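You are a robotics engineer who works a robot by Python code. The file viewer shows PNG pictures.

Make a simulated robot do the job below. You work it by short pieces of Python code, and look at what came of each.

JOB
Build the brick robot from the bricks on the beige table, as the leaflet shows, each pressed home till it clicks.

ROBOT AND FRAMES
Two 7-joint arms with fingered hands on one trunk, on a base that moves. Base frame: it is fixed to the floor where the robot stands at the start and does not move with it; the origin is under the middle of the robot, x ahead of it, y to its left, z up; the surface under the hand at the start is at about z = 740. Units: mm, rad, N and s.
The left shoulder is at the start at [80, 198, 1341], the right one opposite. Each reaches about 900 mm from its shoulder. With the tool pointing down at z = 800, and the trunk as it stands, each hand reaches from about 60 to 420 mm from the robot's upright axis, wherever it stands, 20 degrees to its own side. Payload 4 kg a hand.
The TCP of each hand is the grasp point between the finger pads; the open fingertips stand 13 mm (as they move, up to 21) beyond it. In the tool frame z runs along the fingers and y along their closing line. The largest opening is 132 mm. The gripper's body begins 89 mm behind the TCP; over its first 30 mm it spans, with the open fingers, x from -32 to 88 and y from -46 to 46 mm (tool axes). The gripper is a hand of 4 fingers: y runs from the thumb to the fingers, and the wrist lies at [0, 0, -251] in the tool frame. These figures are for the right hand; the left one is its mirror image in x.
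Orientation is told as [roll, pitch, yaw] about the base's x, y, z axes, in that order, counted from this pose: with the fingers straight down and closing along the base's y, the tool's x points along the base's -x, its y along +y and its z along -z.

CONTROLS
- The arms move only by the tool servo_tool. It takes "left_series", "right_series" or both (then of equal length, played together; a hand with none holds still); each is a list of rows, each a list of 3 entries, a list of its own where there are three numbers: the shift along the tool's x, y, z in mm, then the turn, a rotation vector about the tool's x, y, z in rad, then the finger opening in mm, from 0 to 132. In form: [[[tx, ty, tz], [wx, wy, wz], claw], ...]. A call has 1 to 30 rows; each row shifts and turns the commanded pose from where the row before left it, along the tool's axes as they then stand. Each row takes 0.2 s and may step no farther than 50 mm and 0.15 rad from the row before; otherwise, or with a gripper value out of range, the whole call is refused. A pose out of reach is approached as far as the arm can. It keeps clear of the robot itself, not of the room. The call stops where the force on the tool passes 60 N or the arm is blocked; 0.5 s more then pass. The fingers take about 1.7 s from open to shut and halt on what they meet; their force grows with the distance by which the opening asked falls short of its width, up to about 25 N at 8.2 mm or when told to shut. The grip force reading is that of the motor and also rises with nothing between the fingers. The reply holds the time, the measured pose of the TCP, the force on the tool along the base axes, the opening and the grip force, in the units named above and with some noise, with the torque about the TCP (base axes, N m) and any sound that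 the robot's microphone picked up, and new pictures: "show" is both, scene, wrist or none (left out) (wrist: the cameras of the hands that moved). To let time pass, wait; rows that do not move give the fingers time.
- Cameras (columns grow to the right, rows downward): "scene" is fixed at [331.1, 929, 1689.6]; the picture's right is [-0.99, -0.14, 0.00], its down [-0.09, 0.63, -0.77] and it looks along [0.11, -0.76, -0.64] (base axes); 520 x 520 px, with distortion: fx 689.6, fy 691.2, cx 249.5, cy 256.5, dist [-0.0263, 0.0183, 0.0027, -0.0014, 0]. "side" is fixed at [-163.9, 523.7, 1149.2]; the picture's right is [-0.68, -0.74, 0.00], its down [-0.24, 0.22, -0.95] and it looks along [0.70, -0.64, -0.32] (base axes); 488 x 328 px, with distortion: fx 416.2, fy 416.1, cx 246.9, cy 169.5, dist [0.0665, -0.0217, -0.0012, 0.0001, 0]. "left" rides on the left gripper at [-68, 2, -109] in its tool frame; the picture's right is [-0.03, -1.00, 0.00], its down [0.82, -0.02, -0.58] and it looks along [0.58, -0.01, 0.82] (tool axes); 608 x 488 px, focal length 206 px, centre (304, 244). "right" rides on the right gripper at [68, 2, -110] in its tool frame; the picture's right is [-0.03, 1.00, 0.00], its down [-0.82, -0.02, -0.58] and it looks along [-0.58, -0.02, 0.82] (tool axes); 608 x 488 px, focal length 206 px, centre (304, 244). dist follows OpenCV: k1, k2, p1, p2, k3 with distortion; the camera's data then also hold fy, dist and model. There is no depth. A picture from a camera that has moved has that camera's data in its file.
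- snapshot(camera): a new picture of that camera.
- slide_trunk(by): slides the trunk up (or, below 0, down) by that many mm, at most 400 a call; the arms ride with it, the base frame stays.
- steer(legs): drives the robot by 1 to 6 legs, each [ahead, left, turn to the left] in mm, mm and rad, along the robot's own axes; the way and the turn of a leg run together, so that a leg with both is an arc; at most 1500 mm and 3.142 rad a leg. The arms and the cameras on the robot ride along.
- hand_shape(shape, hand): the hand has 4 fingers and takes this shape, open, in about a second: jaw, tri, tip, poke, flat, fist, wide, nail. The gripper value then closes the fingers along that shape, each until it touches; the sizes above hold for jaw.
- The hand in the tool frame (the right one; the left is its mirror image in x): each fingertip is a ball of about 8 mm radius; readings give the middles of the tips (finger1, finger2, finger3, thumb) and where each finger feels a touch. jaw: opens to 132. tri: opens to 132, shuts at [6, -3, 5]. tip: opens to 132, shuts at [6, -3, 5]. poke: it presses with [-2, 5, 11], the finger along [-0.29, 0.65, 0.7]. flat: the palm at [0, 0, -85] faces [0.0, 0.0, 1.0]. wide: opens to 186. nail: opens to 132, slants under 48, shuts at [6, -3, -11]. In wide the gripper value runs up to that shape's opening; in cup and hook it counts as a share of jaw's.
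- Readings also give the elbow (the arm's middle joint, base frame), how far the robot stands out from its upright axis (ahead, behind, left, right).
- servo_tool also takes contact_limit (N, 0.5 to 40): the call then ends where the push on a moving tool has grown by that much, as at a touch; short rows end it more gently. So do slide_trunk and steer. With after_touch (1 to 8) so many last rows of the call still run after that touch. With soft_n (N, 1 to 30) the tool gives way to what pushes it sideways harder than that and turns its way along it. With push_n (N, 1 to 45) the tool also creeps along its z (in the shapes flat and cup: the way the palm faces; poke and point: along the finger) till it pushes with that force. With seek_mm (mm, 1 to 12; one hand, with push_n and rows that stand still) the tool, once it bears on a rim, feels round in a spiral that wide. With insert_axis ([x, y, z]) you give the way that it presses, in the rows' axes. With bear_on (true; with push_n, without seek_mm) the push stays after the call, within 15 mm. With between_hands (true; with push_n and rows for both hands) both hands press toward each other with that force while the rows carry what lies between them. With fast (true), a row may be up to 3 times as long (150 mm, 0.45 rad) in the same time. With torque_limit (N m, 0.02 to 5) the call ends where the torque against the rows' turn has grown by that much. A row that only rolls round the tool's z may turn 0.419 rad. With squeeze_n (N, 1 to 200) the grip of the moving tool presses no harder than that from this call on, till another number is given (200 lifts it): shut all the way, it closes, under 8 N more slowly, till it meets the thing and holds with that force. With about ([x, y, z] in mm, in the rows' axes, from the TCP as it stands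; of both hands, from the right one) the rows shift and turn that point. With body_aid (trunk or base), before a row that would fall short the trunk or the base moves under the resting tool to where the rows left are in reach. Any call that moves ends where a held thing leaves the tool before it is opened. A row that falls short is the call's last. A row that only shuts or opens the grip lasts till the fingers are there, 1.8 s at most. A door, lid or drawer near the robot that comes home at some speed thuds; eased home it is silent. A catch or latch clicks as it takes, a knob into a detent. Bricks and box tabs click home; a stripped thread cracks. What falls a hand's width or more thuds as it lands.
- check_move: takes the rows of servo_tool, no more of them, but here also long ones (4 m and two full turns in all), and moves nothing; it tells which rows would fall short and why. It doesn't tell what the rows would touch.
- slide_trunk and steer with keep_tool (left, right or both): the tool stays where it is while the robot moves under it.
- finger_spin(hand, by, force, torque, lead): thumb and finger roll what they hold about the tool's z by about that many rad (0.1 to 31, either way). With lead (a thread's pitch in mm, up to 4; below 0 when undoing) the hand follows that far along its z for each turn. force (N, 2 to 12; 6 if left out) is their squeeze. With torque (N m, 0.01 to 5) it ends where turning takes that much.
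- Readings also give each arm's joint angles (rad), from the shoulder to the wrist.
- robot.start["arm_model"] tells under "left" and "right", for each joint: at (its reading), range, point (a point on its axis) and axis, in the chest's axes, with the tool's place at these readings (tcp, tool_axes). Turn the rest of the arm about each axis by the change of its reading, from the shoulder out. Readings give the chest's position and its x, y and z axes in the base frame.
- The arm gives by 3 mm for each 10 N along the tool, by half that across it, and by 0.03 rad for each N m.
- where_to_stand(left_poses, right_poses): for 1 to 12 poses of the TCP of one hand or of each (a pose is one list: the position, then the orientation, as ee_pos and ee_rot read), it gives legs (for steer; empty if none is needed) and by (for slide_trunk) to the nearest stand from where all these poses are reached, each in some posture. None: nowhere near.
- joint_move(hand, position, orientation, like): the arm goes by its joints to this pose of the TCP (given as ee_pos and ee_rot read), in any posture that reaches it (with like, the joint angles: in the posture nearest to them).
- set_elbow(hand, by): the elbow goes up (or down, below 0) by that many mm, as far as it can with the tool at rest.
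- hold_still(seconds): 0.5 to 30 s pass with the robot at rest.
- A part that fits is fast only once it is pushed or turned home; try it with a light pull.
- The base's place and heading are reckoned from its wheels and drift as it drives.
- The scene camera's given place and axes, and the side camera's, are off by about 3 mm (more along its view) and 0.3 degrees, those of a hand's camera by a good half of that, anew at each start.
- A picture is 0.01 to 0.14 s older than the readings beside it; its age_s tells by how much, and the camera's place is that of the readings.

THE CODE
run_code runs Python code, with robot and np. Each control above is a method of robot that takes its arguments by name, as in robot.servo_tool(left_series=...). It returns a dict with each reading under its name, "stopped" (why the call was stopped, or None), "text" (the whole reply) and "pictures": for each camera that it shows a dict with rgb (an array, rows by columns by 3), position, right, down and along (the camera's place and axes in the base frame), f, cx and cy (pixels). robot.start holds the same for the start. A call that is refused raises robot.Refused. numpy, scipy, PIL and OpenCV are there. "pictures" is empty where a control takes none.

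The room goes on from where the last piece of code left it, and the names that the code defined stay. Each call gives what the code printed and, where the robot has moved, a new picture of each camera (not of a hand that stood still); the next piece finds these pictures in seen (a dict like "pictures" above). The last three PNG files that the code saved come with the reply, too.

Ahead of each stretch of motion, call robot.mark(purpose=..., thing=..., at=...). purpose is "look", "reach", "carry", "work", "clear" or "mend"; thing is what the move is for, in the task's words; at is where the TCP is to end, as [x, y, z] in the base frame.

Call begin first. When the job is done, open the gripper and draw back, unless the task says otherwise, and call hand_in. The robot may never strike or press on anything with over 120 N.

Request:
begin()

```text
The code runs in /workdir/runs/start0.
time_s: 0.0
left_ee_pos: [453.8, -71.9, 940.8]
left_ee_rot: [0.0, 0.002, -0.002]
left_contact_force: [-0.2, -0.1, -0.1]
left_moment: [-0.04, 0.01, 0.02]
left_gripper_width: 132.0
left_gripper_force: 0.0
left_shape: jaw
left_fingertips: [[-17.8, 73.5, 5.1], [17.9, 73.5, 4.6], [17.9, -73.6, 5.3], [-17.7, -73.3, 5.2]]
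left_joint angles: [-0.625, 0.162, 0.628, 1.267, 1.864, 2.841, -2.224]
left_elbow: [222.2, 97.3, 1081.7]
right_ee_pos: [371.0, -378.0, 993.7]
right_ee_rot: [0.001, -0.001, 0.001]
right_contact_force: [-0.6, -0.3, 0.6]
right_moment: [0.02, 0.02, 0.01]
right_gripper_width: 131.9
right_gripper_force: 0.2
right_shape: jaw
right_fingertips: [[18.1, 73.4, 5.2], [-18.0, 74.3, 5.0], [-18.3, -74.4, 4.9], [17.7, -74.1, 4.9]]
right_joint angles: [0.555, -0.646, 1.569, 1.138, 1.847, 2.861, -0.279]
right_elbow: [125.2, -225.4, 1133.3]
trunk travel left (down, up): [-750.0, 90.0]
robot x, y, heading: [1.2, 4.5, -0.007]
stands out: [548.0, 275.0, 291.0, 461.0]
chest position: [2.3, -0.4, 1340.1]
chest axes: [[1.0, 0.0, -0.0017], [0.0, 1.0, 0.0011], [0.0017, -0.0011, 1.0]]
at 0 s; pictures: scene, right, left, side
```

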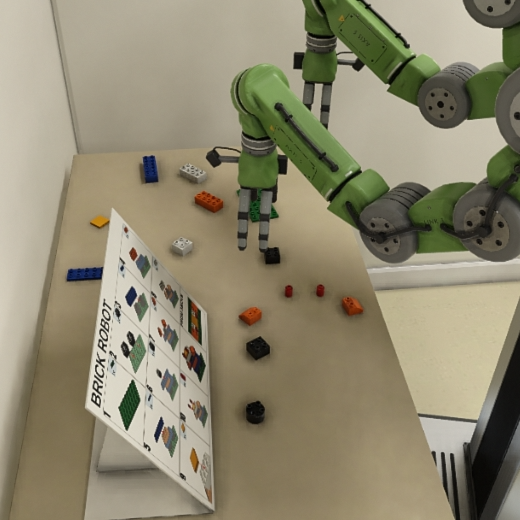

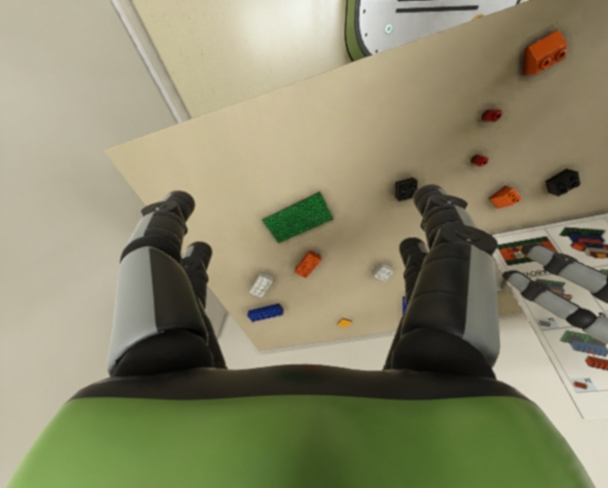

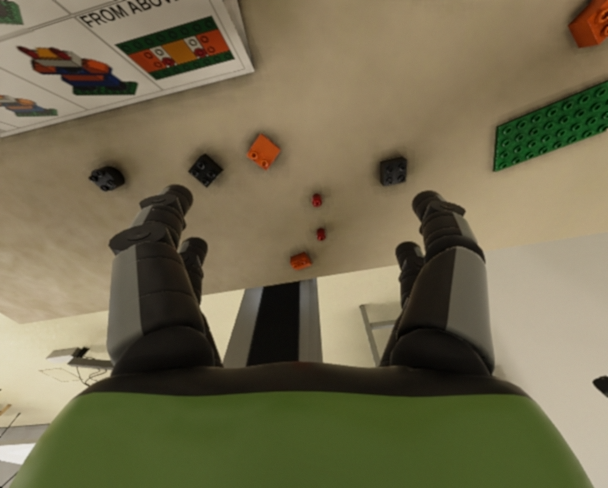

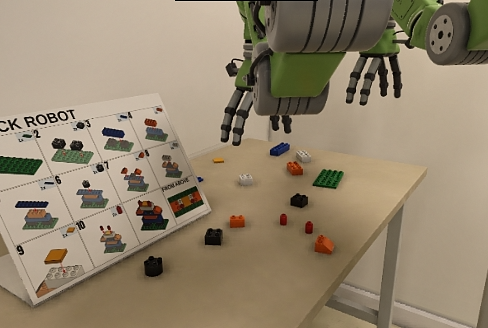

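```python
import cv2, json
from PIL import Image
print(robot.start.keys())
for k,p in robot.start['pictures'].items():
    print(k,{a:(b if a!='rgb' else b.shape) for a,b in p.items()})
print(robot.start['arm_model'])
def crop(img,x0,y0,x1,y1,s,name,interp=cv2.INTER_CUBIC):
    c=img[y0:y1,x0:x1]
    c=cv2.resize(c,None,fx=s,fy=s,interpolation=interp)
    Image.fromarray(c).save(name)
P=robot.start['pictures']
crop(P['side']['rgb'],0,80,230,320,5,'a.png')
crop(P['scene']['rgb'],50,130,390,520,3,'b.png')
r=robot.snapshot(camera='side'); print(r.keys(), r['text'])
```

```text
dict_keys(['stopped', 'text', 'time_s', 'left_ee_pos', 'left_ee_rot', 'left_contact_force', 'left_moment', 'left_gripper_width', 'left_gripper_force', 'left_shape', 'left_fingertips', 'left_joint angles', 'left_elbow', 'right_ee_pos', 'right_ee_rot', 'right_contact_force', 'right_moment', 'right_gripper_width', 'right_gripper_force', 'right_shape', 'right_fingertips', 'right_joint angles', 'right_elbow', 'trunk travel left (down, up)', 'robot x, y, heading', 'stands out', 'chest position', 'chest axes', 'pictures', 'arm_model'])
scene {'position': array([ 331.1,  929. , 1689.6]), 'right': array([-0.9898, -0.1422,  0.    ]), 'down': array([-0.0909,  0.6325, -0.7692]), 'along': array([ 0.1094, -0.7614, -0.639 ]), 'f': 689.6, 'cx': 249.5, 'cy': 256.5, 'fy': 691.2, 'dist': array([-0.0263,  0.0183,  0.0027, -0.0014,  0.    ]), 'model': 'radial', 'age_s': 0.033, 'rgb': (520, 520, 3)}
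right {'position': array([ 303.6, -376.7, 1103.7]), 'right': array([0.0247, 0.9997, 0.0027]), 'down': array([ 0.8158, -0.0218,  0.5779]), 'along': array([ 0.5778, -0.012 , -0.816 ]), 'f': 205.7, 'cx': 304.0, 'cy': 244.0, 'age_s': 0.044, 'rgb': (488, 608, 3)}
left {'position': array([ 521.7,  -69.2, 1049.7]), 'right': array([ 2.470e-02, -9.997e-01, -9.000e-04]), 'down': array([-0.816 , -0.0206,  0.5776]), 'along': array([-0.5774, -0.0136, -0.8163]), 'f': 205.7, 'cx': 304.0, 'cy': 244.0, 'age_s': 0.035, 'rgb': (488, 608, 3)}
side {'position': array([-163.9,  523.7, 1149.2]), 'right': array([-0.675 , -0.7379,  0.    ]), 'down': array([-0.2391,  0.2188, -0.946 ]), 'along': array([ 0.698 , -0.6385, -0.3241]), 'f': 416.2, 'cx': 246.9, 'cy': 169.5, 'fy': 416.1, 'dist': array([ 0.0665, -0.0217, -0.0012,  0.0001,  0.    ]), 'model': 'radial', 'age_s': 0.029, 'rgb': (328, 488, 3)}
{'left': {'at': [-0.6243, 0.16179, 0.62832, 1.26659, 1.86349, 2.84209, -2.22425], 'range': [[-1.8675, 1.8675], [-1.15192, 2.16421], [-0.45379, 1.65806], [0.03491, 2.56563], [-2.86234, 2.86234], [-2.86234, 2.86234], [-3.00197, 3.00197]], 'point': [[77.5, 199.1, 100.1], [77.7, 199.0, 0.1], [100.0, 183.0, -165.6], [217.5, 98.3, -257.9], [301.2, 38.0, -244.0], [449.8, -69.1, -146.7], [450.0, -69.2, -216.7]], 'axis': [[-0.0017, 0.0011, 1.0], [-0.5846, -0.8113, -0.0001], [-0.5846, -0.8113, -0.0001], [-0.5846, -0.8113, -0.0001], [-0.7166, 0.5164, -0.4688], [-0.5278, 0.6882, 0.4979], [-0.0025, 0.0014, 1.0]], 'slides': [False, False, False, False, False, False, False], 'tcp': [450.5, -69.5, -398.0], 'tool_axes': [[-1.0, -0.0001, -0.0025], [-0.0001, 1.0, -0.0014], [0.0025, -0.0014, -1.0]]}, 'right': {'at': [0.55554, -0.64647, 1.56957, 1.13795, 1.84726, 2.86007, -0.27925], 'range': [[-1.8675, 1.8675], [-1.15192, 2.16421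], [-0.45379, 1.65806], [0.03491, 2.56563], [-2.86234, 2.86234], [-2.86234, 2.86234], [-3.00197, 3.00197]], 'point': [[77.5, -196.0, 100.5], [77.7, -196.1, 0.5], [-8.0, -142.9, -133.8], [124.4, -225.0, -206.0], [211.9, -279.4, -191.6], [367.3, -375.8, -93.5], [367.5, -375.9, -163.5]], 'axis': [[0.0017, -0.0011, -1.0], [-0.5274, -0.8496, 0.0], [-0.5274, -0.8496, 0.0], [-0.5274, -0.8496, 0.0], [0.7487, -0.4647, 0.4728], [0.8337, -0.2394, -0.4976], [0.0027, -0.0012, -1.0]], 'slides': [False, False, False, False, False, False, False], 'tcp': [368.0, -376.1, -344.9], 'tool_axes': [[-1.0, 0.0001, -0.0027], [0.0001, 1.0, -0.0012], [0.0027, -0.0012, -1.0]]}}
dict_keys(['stopped', 'text', 'taken', 'pictures']) taken
at 0 s; pictures: a.png, b.png
```

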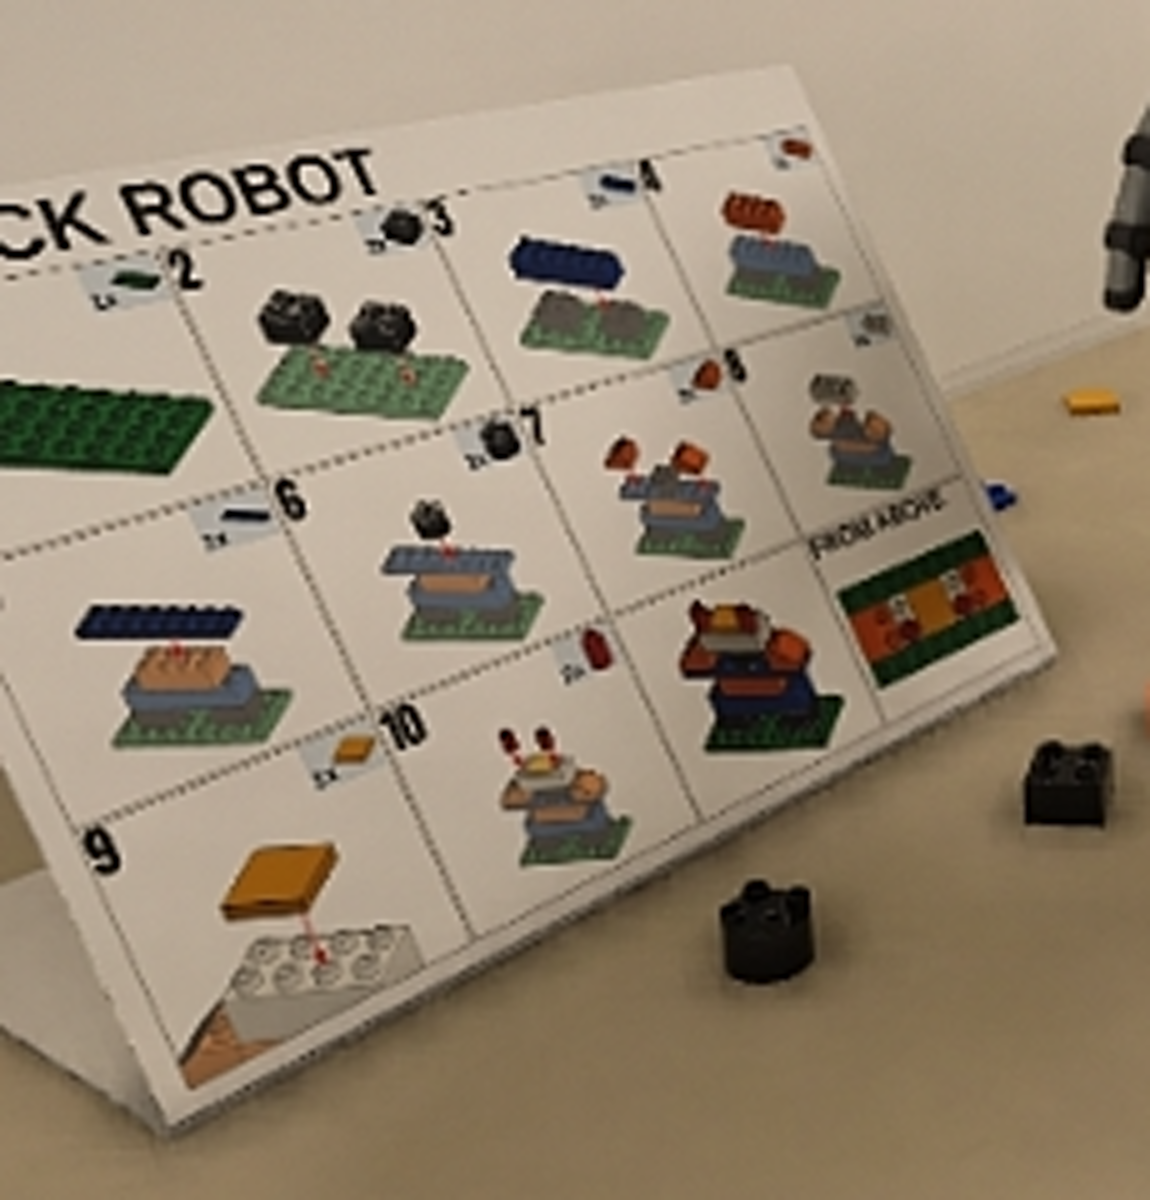

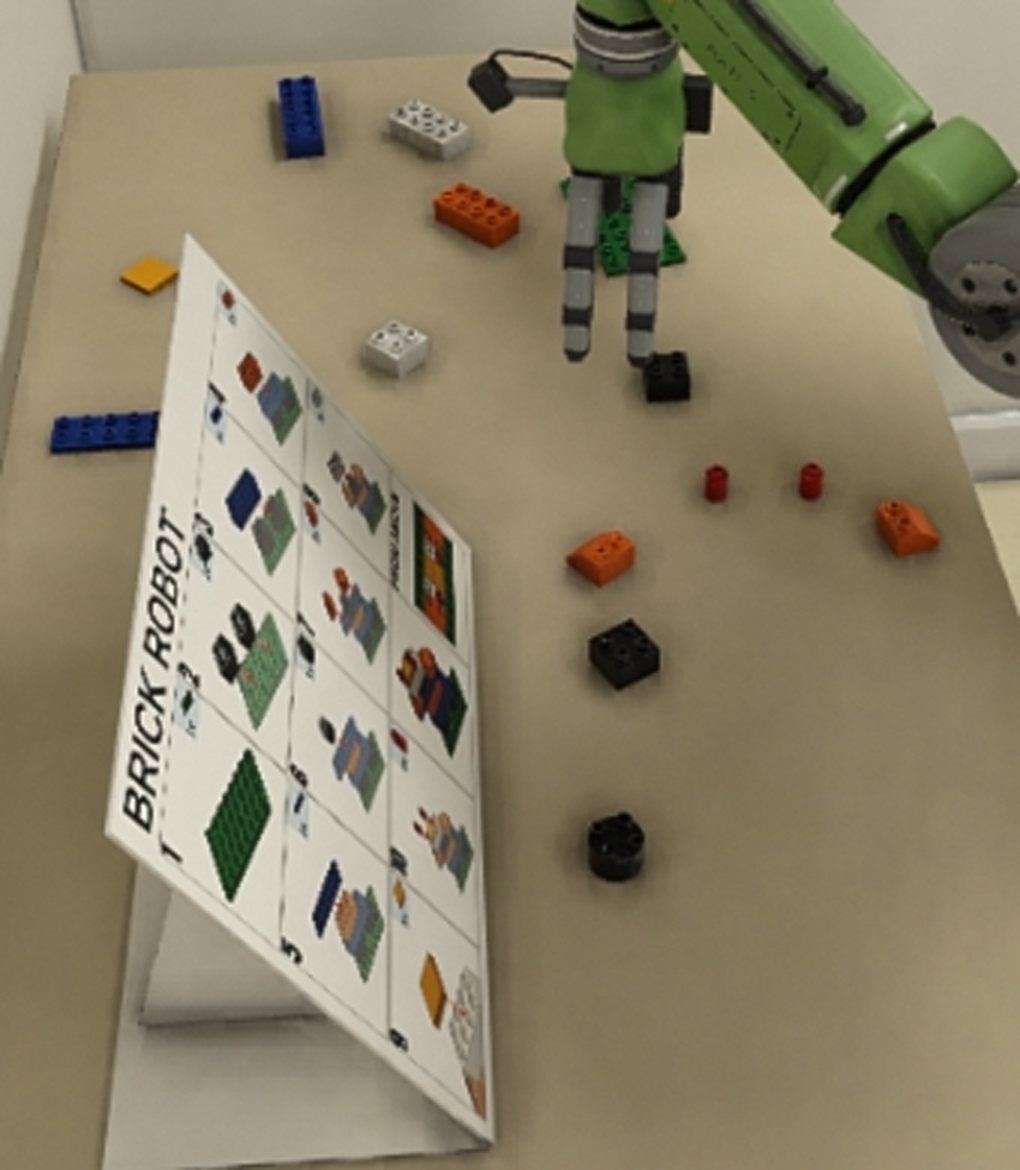

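```python
from scipy.spatial.transform import Rotation as Rot
def avg(cam,n=12):
    acc=None
    for i in range(n):
        p=robot.snapshot(camera=cam)['pictures'][cam]
        a=p['rgb'].astype(np.float32)
        acc=a if acc is None else acc+a
    q=dict(p); q['rgb']=np.clip(acc/n+0.5,0,255).astype(np.uint8); q['f32']=acc/n
    return q
def Kd(p):
    K=np.array([[p['f'],0,p['cx']],[0,p.get('fy',p['f']),p['cy']],[0,0,1.]])
    d=np.array(p.get('dist',np.zeros(5)),float)
    return K,d
def Rc(p):
    R=np.array([p['right'],p['down'],p['along']],float)
    u,s,vt=np.linalg.svd(R); return u@vt
def proj(p,X):
    X=np.atleast_2d(np.array(X,float))
    K,d=Kd(p)
    Xc=(X-p['position'])@Rc(p).T
    uv,_=cv2.projectPoints(Xc,np.zeros(3),np.zeros(3),K,d)
    return uv.reshape(-1,2)
def ray(p,uv):
    K,d=Kd(p)
    n=cv2.undistortPoints(np.array(uv,float).reshape(-1,1,2),K,d).reshape(-1,2)
    v=np.c_[n,np.ones(len(n))]@Rc(p)
    return v/np.linalg.norm(v,axis=1,keepdims=True)
def onz(p,uv,z):
    v=ray(p,uv); t=(z-p['position'][2])/v[:,2]
    return p['position']+v*t[:,None]
def tri(obs):
    A=np.zeros((3,3));b=np.zeros(3)
    for p,uv in obs:
        v=ray(p,uv)[0]; M=np.eye(3)-np.outer(v,v); A+=M;b+=M@p['position']
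    X=np.linalg.solve(A,b)
    return X,[ (proj(p,X)[0]-np.array(uv)).round(1) for p,uv in obs]
S0={c:avg(c) for c in ['scene','side','left','right']}
# leaflet corners
TR=tri([(S0['scene'],[50+187/3,130+234/3]),(S0['side'],[792/5,80+66/5])])
BR=tri([(S0['scene'],[50+472/3,130+548/3]),(S0['side'],[1056/5,80+655/5])])
BL=tri([(S0['scene'],[50+493/3,130+1143/3]),(S0['side'],[167/5,80+1130/5])])
print(TR,BR,BL)
TRp,BRp,BLp=TR[0],BR[0],BL[0]
def planeview(p,O,ex,ey,W,H,s):
    xs,ys=np.meshgrid(np.arange(int(W*s))/s,np.arange(int(H*s))/s)
    X=O+xs[...,None]*ex+ys[...,None]*ey
    K,d=Kd(p)
    Xc=(X.reshape(-1,3)-p['position'])@Rc(p).T
    x=Xc[:,0]/Xc[:,2];y=Xc[:,1]/Xc[:,2]
    r2=x*x+y*y
    k=1+d[0]*r2+d[1]*r2**2+d[4]*r2**3
    xd=x*k+2*d[2]*x*y+d[3]*(r2+2*x*x); yd=y*k+d[2]*(r2+2*y*y)+2*d[3]*x*y
    u=K[0,0]*xd+K[0,2];v=K[1,1]*yd+K[1,2]
    u[Xc[:,2]<=0]=-100
    return cv2.remap(p['rgb'],u.reshape(xs.shape).astype(np.float32),v.reshape(xs.shape).astype(np.float32),cv2.INTER_LANCZOS4)
ex=(BRp-BLp);W=np.linalg.norm(ex);ex/=W
ey=(BRp-TRp);H=np.linalg.norm(ey);ey/=H
TLp=BLp-ey*H
print(W,H,TLp)
for c in ['side','scene']:
    Image.fromarray(planeview(S0[c],TLp,ex,ey,W,H,3.5)).save(c+'_leaf.png')
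Image.fromarray(planeview(S0['left'],TLp,ex,ey,W,H,3.5)).save('left_leaf.png')
```

```text
(array([ 699.25765717,   13.84524758, 1001.19875897]), [array([-0.,  0.]), array([ 0., -0.])]) (array([550.76128012, -17.54376931, 741.37769452]), [array([-0.1,  0.5]), array([ 0.3, -0.4])]) (array([460.65023815, 394.50063445, 741.1802704 ]), [array([0., 1.]), array([ 0.7, -0.8])])
421.7826804620597 300.90435342576 [ 609.1466152   425.88965134 1001.00133485]
at 0 s; pictures: side_leaf.png, scene_leaf.png, left_leaf.png
```

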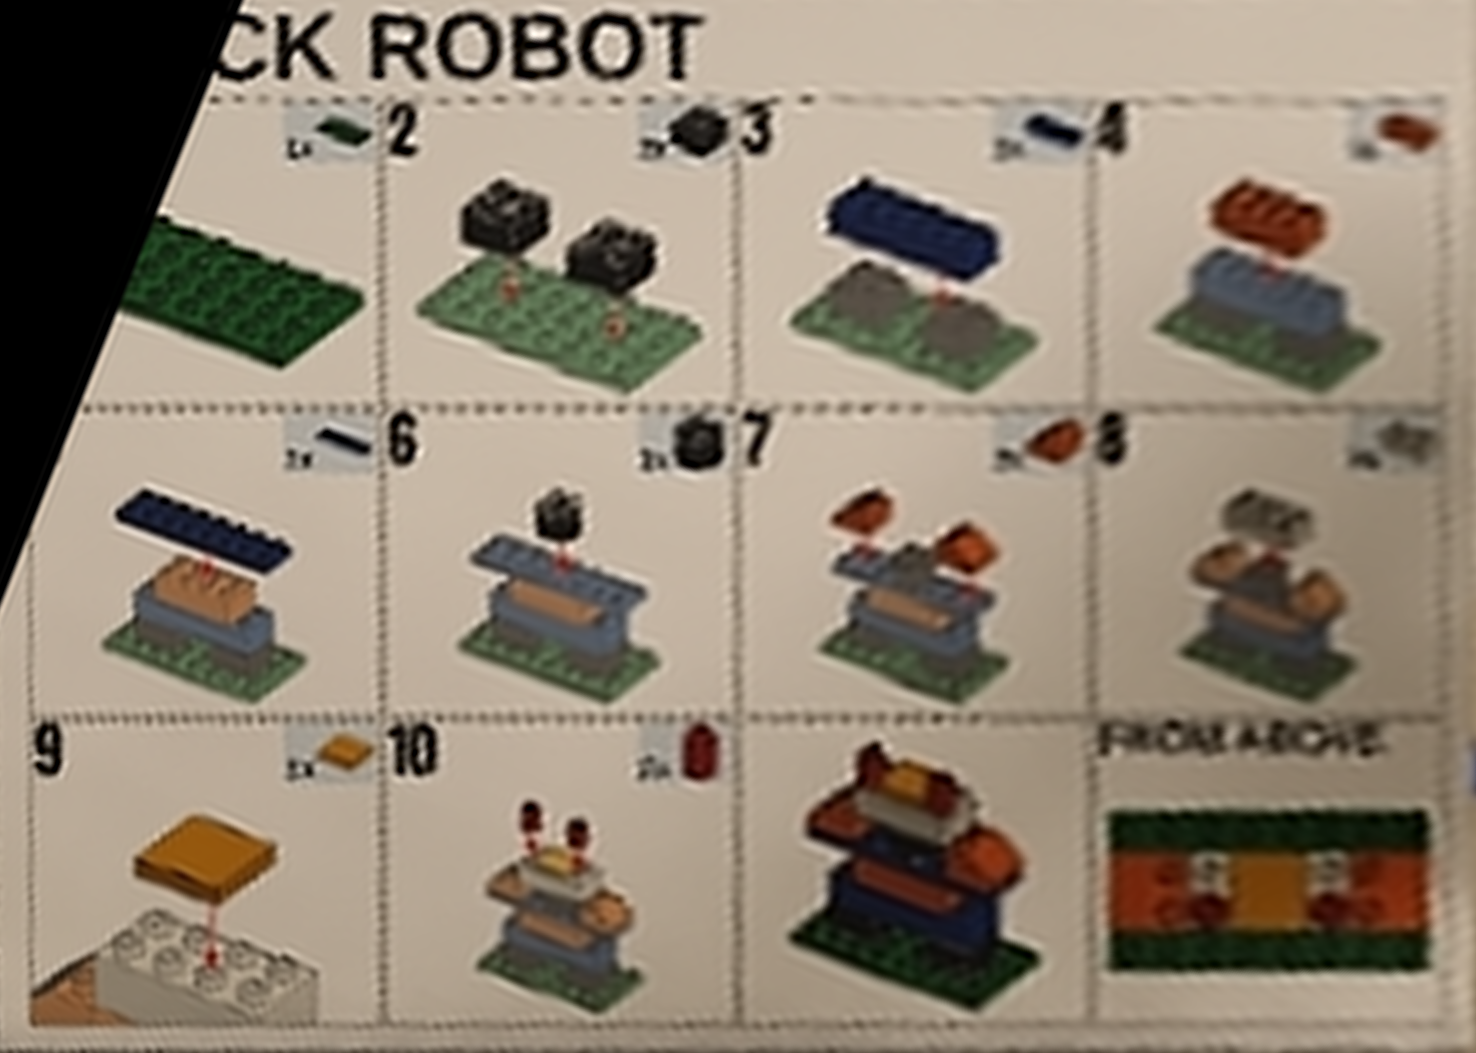

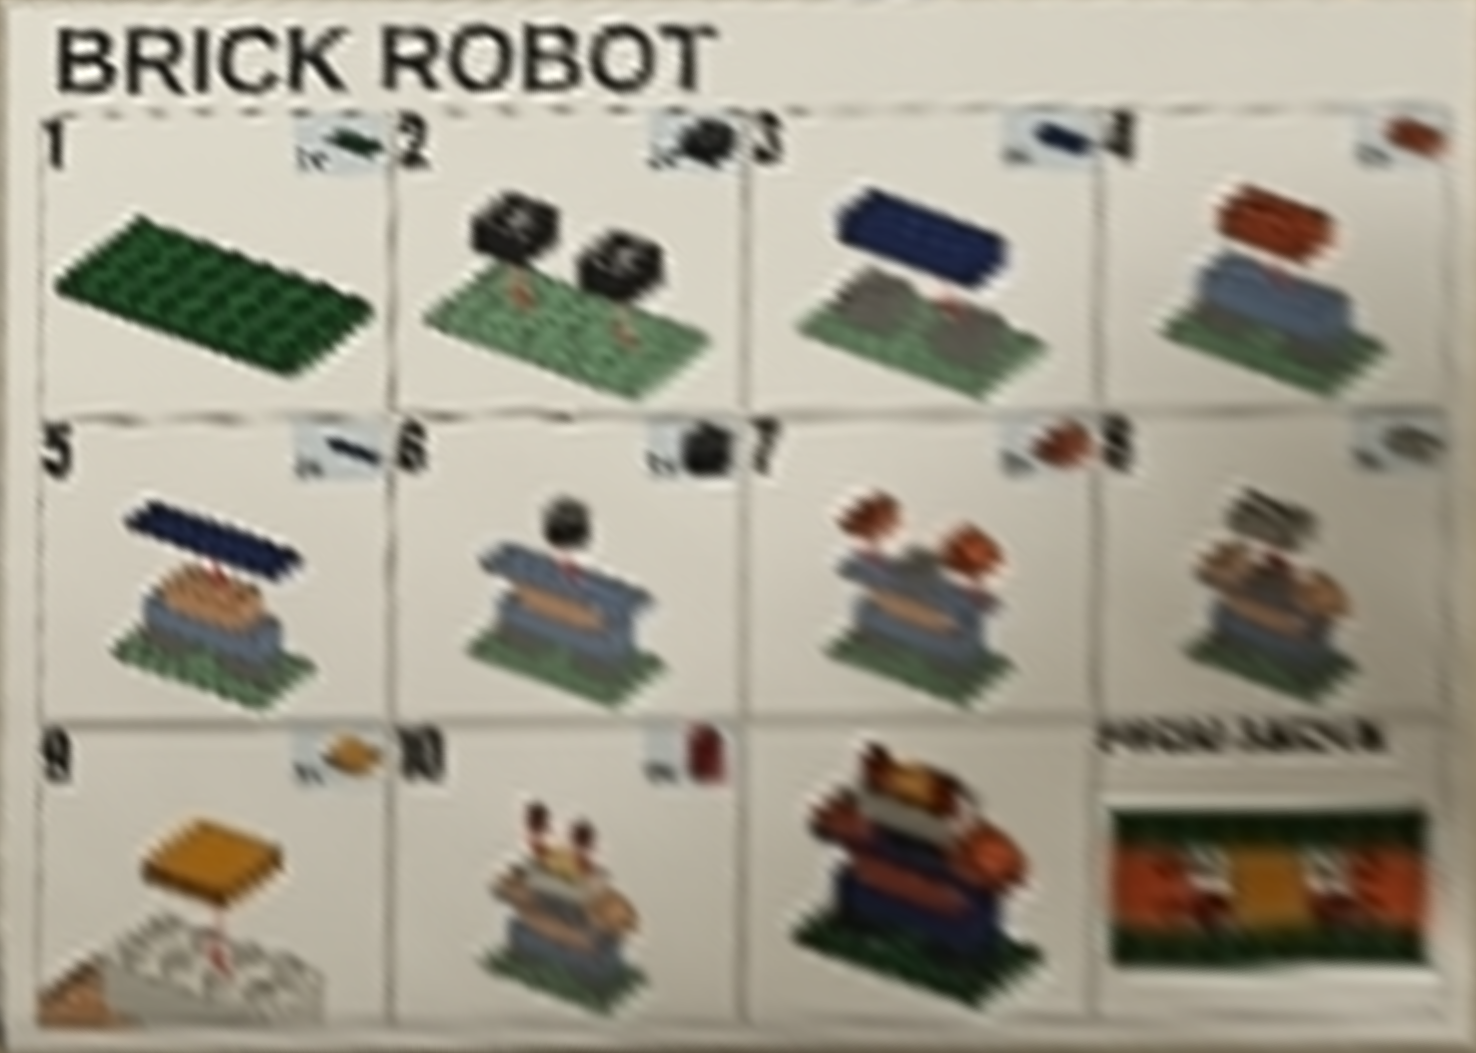

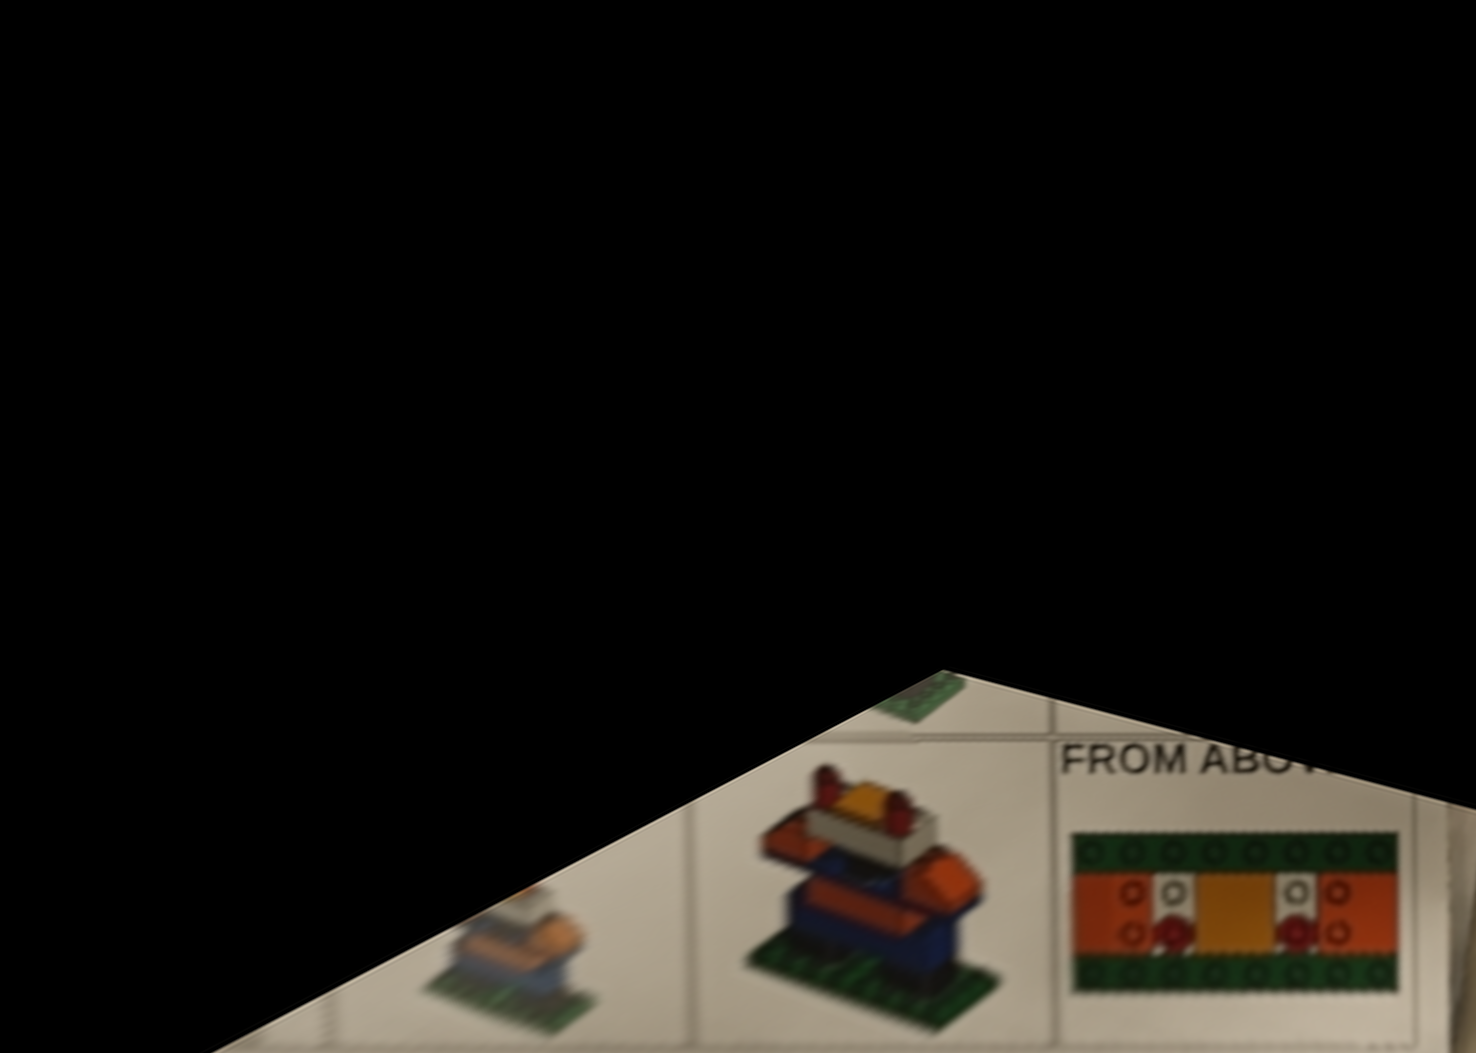

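```python
def top(p,x0,x1,y0,y1,z,s,grid=50):
    # image: right = -y, up = +x
    im=planeview(p,np.array([x1,y1,z],float),np.array([0,-1.,0]),np.array([-1.,0,0]),y1-y0,x1-x0,s).copy()
    if grid:
        for x in np.arange(np.ceil(x0/grid)*grid,x1,grid):
            r=int((x1-x)*s); cv2.line(im,(0,r),(10,r),(255,255,0),1); cv2.putText(im,str(int(x)),(12,r+4),0,0.4,(255,255,0),1)
        for y in np.arange(np.ceil(y0/grid)*grid,y1,grid):
            c=int((y1-y)*s); cv2.line(im,(c,0),(c,10),(255,255,0),1); cv2.putText(im,str(int(y)),(c-14,22),0,0.4,(255,255,0),1)
            for x in np.arange(np.ceil(x0/grid)*grid,x1,grid):
                cv2.circle(im,(c,int((x1-x)*s)),1,(255,255,0),-1)
    return im
for c in ['scene','left','right']:
    Image.fromarray(top(S0[c],180,900,-720,350,750,1.4)).save('top_'+c+'.png')
```

```text
at 0 s; pictures: top_scene.png, top_left.png, top_right.png
```

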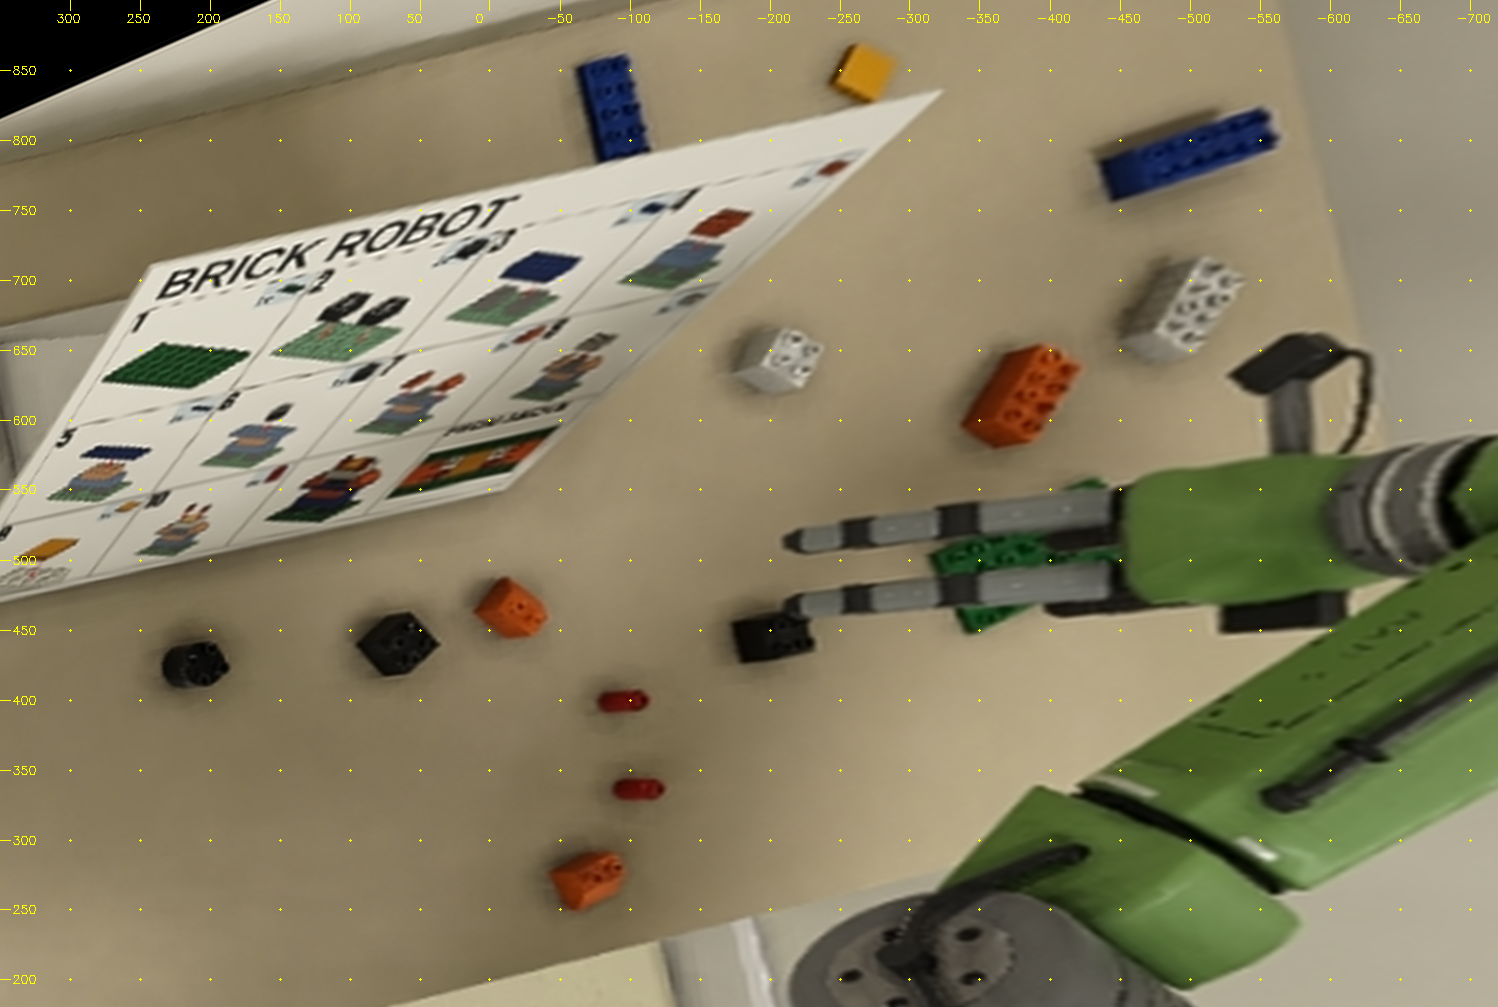

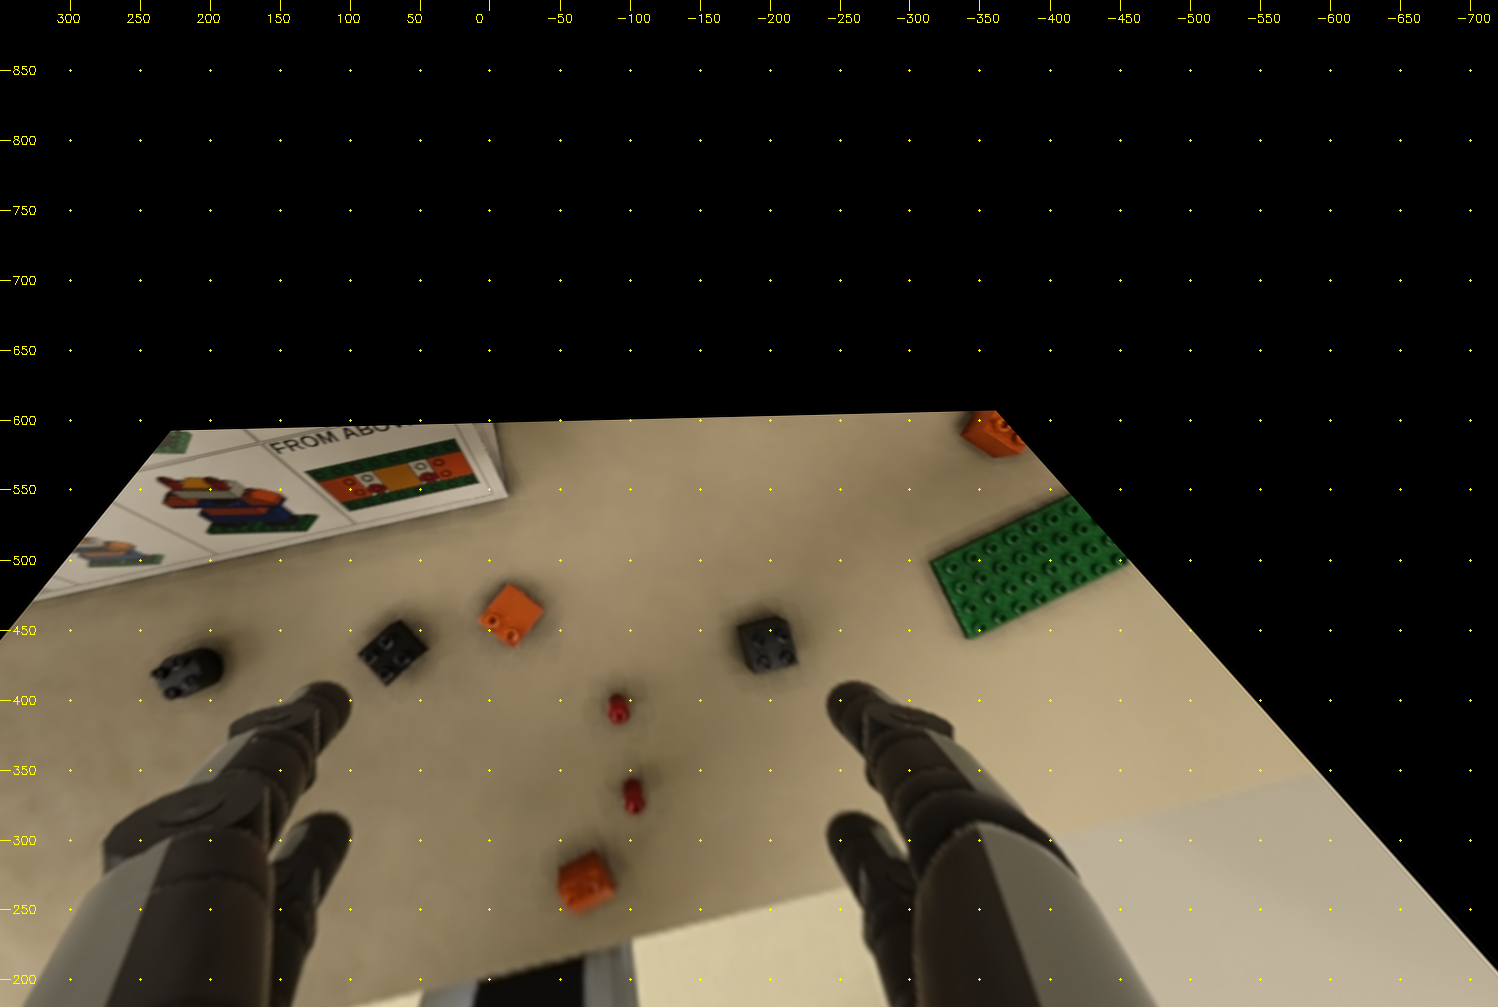

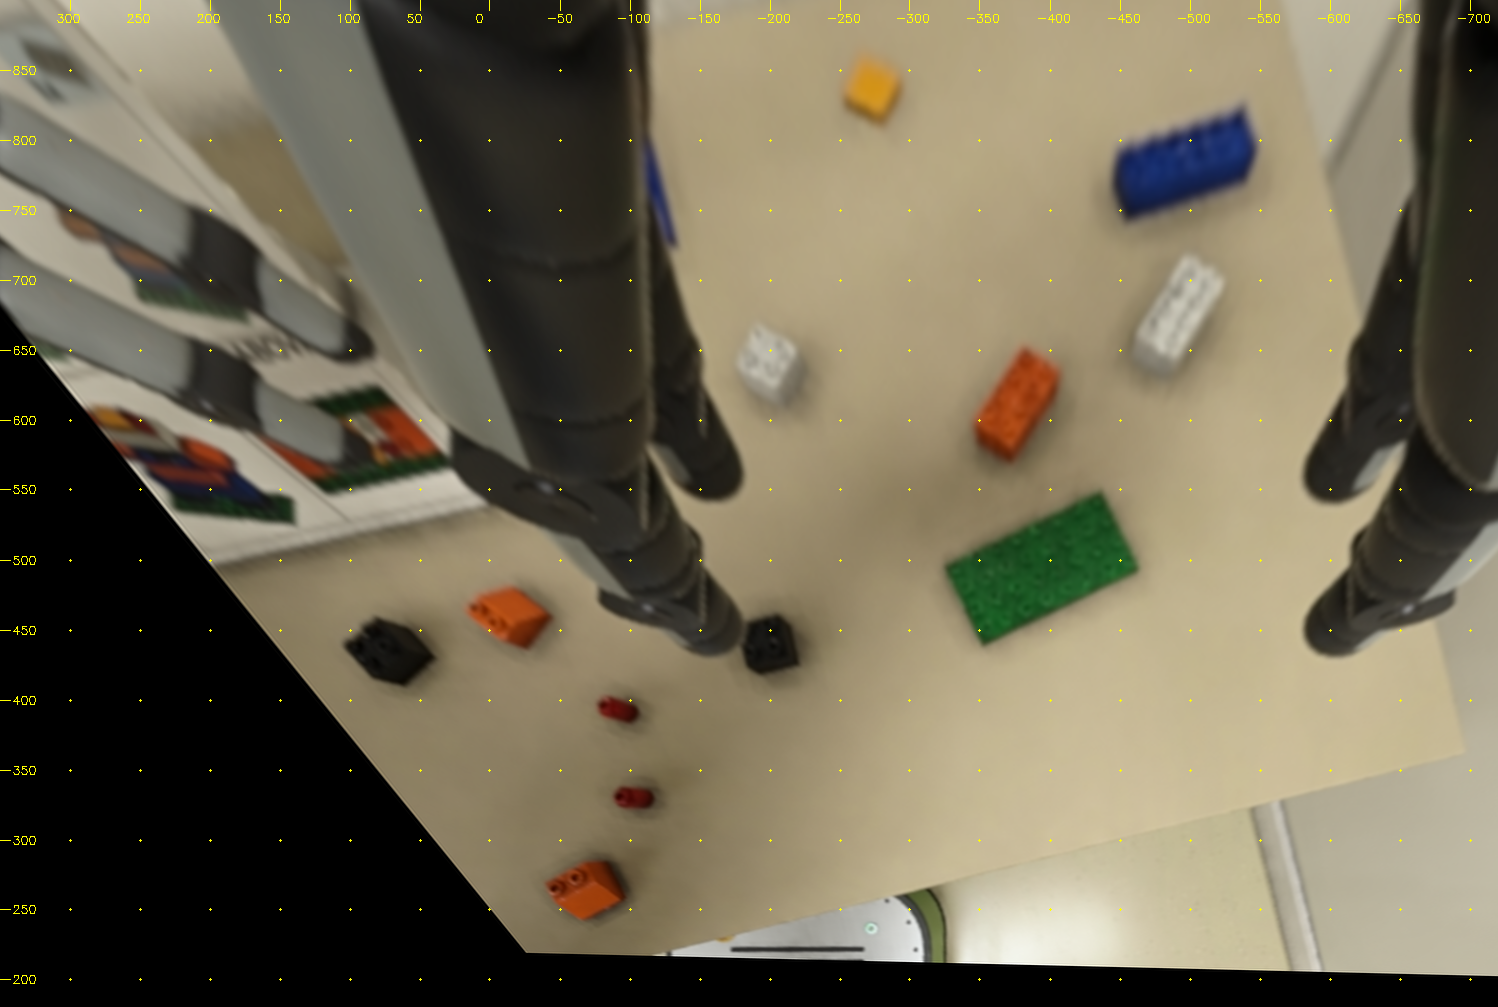

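```python
pts={'green':(495,-390),'blackA':(442,-197),'blackB':(437,68),'round':(425,212),'slope1':(463,-17),'slope2':(268,-70),'red1':(395,-92),'red2':(332,-103),'blue6':(782,-493),'orange':(612,-377),'white':(675,-490),'tile':(840,-272),'blue8':(790,-95)}
for k,(x,y) in pts.items():
    r=robot.where_to_stand(right_poses=[[x,y,752,0,0,0]])
    print(k,r['text'])
r=robot.where_to_stand(right_poses=[[*pts[k],752,0,0,0] for k in ['green','blackA','blue6','orange','white','tile','blue8']]+[[495,-390,900,0,0,0]],left_poses=[[*pts[k],752,0,0,0] for k in ['blackB','round','slope1','slope2','red1','red2']]+[[495,-390,800,0,0,0],[495,-390,900,0,0,0]])
print(r)
crop(S0['scene']['rgb'],330,0,520,520,2.5,'a.png')
crop(S0['side']['rgb'],180,0,488,328,4,'b.png')
crop(S0['left']['rgb'],150,180,450,400,4,'c.png')
```

```text
green legs: []
by: -100.0
blackA legs: []
by: 0.0
blackB legs: [[75.0, 0.0, 0.0]]
by: 0.0
round legs: [[75.0, 150.0, 0.0]]
by: 0.0
slope1 legs: [[150.0, 0.0, 0.0]]
by: 0.0
slope2 legs: []
by: 0.0
red1 legs: [[75.0, 0.0, 0.0]]
by: 0.0
red2 legs: []
by: 0.0
blue6 legs: [[225.0, -150.0, 0.0]]
by: -200.0
orange legs: [[75.0, 0.0, 0.0]]
by: -200.0
white legs: [[150.0, -75.0, 0.0]]
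by: -200.0
tile legs: [[225.0, 0.0, 0.0], [0.0, 0.0, 0.262]]
by: -200.0
blue8 legs: [[225.0, 0.0, 0.0], [0.0, 0.0, 0.262]]
by: -100.0
{'stopped': None, 'text': 'legs: None\nby: None', 'legs': None, 'by': None, 'pictures': {}}
at 0 s; pictures: scene, side, a.png, b.png, c.png
```

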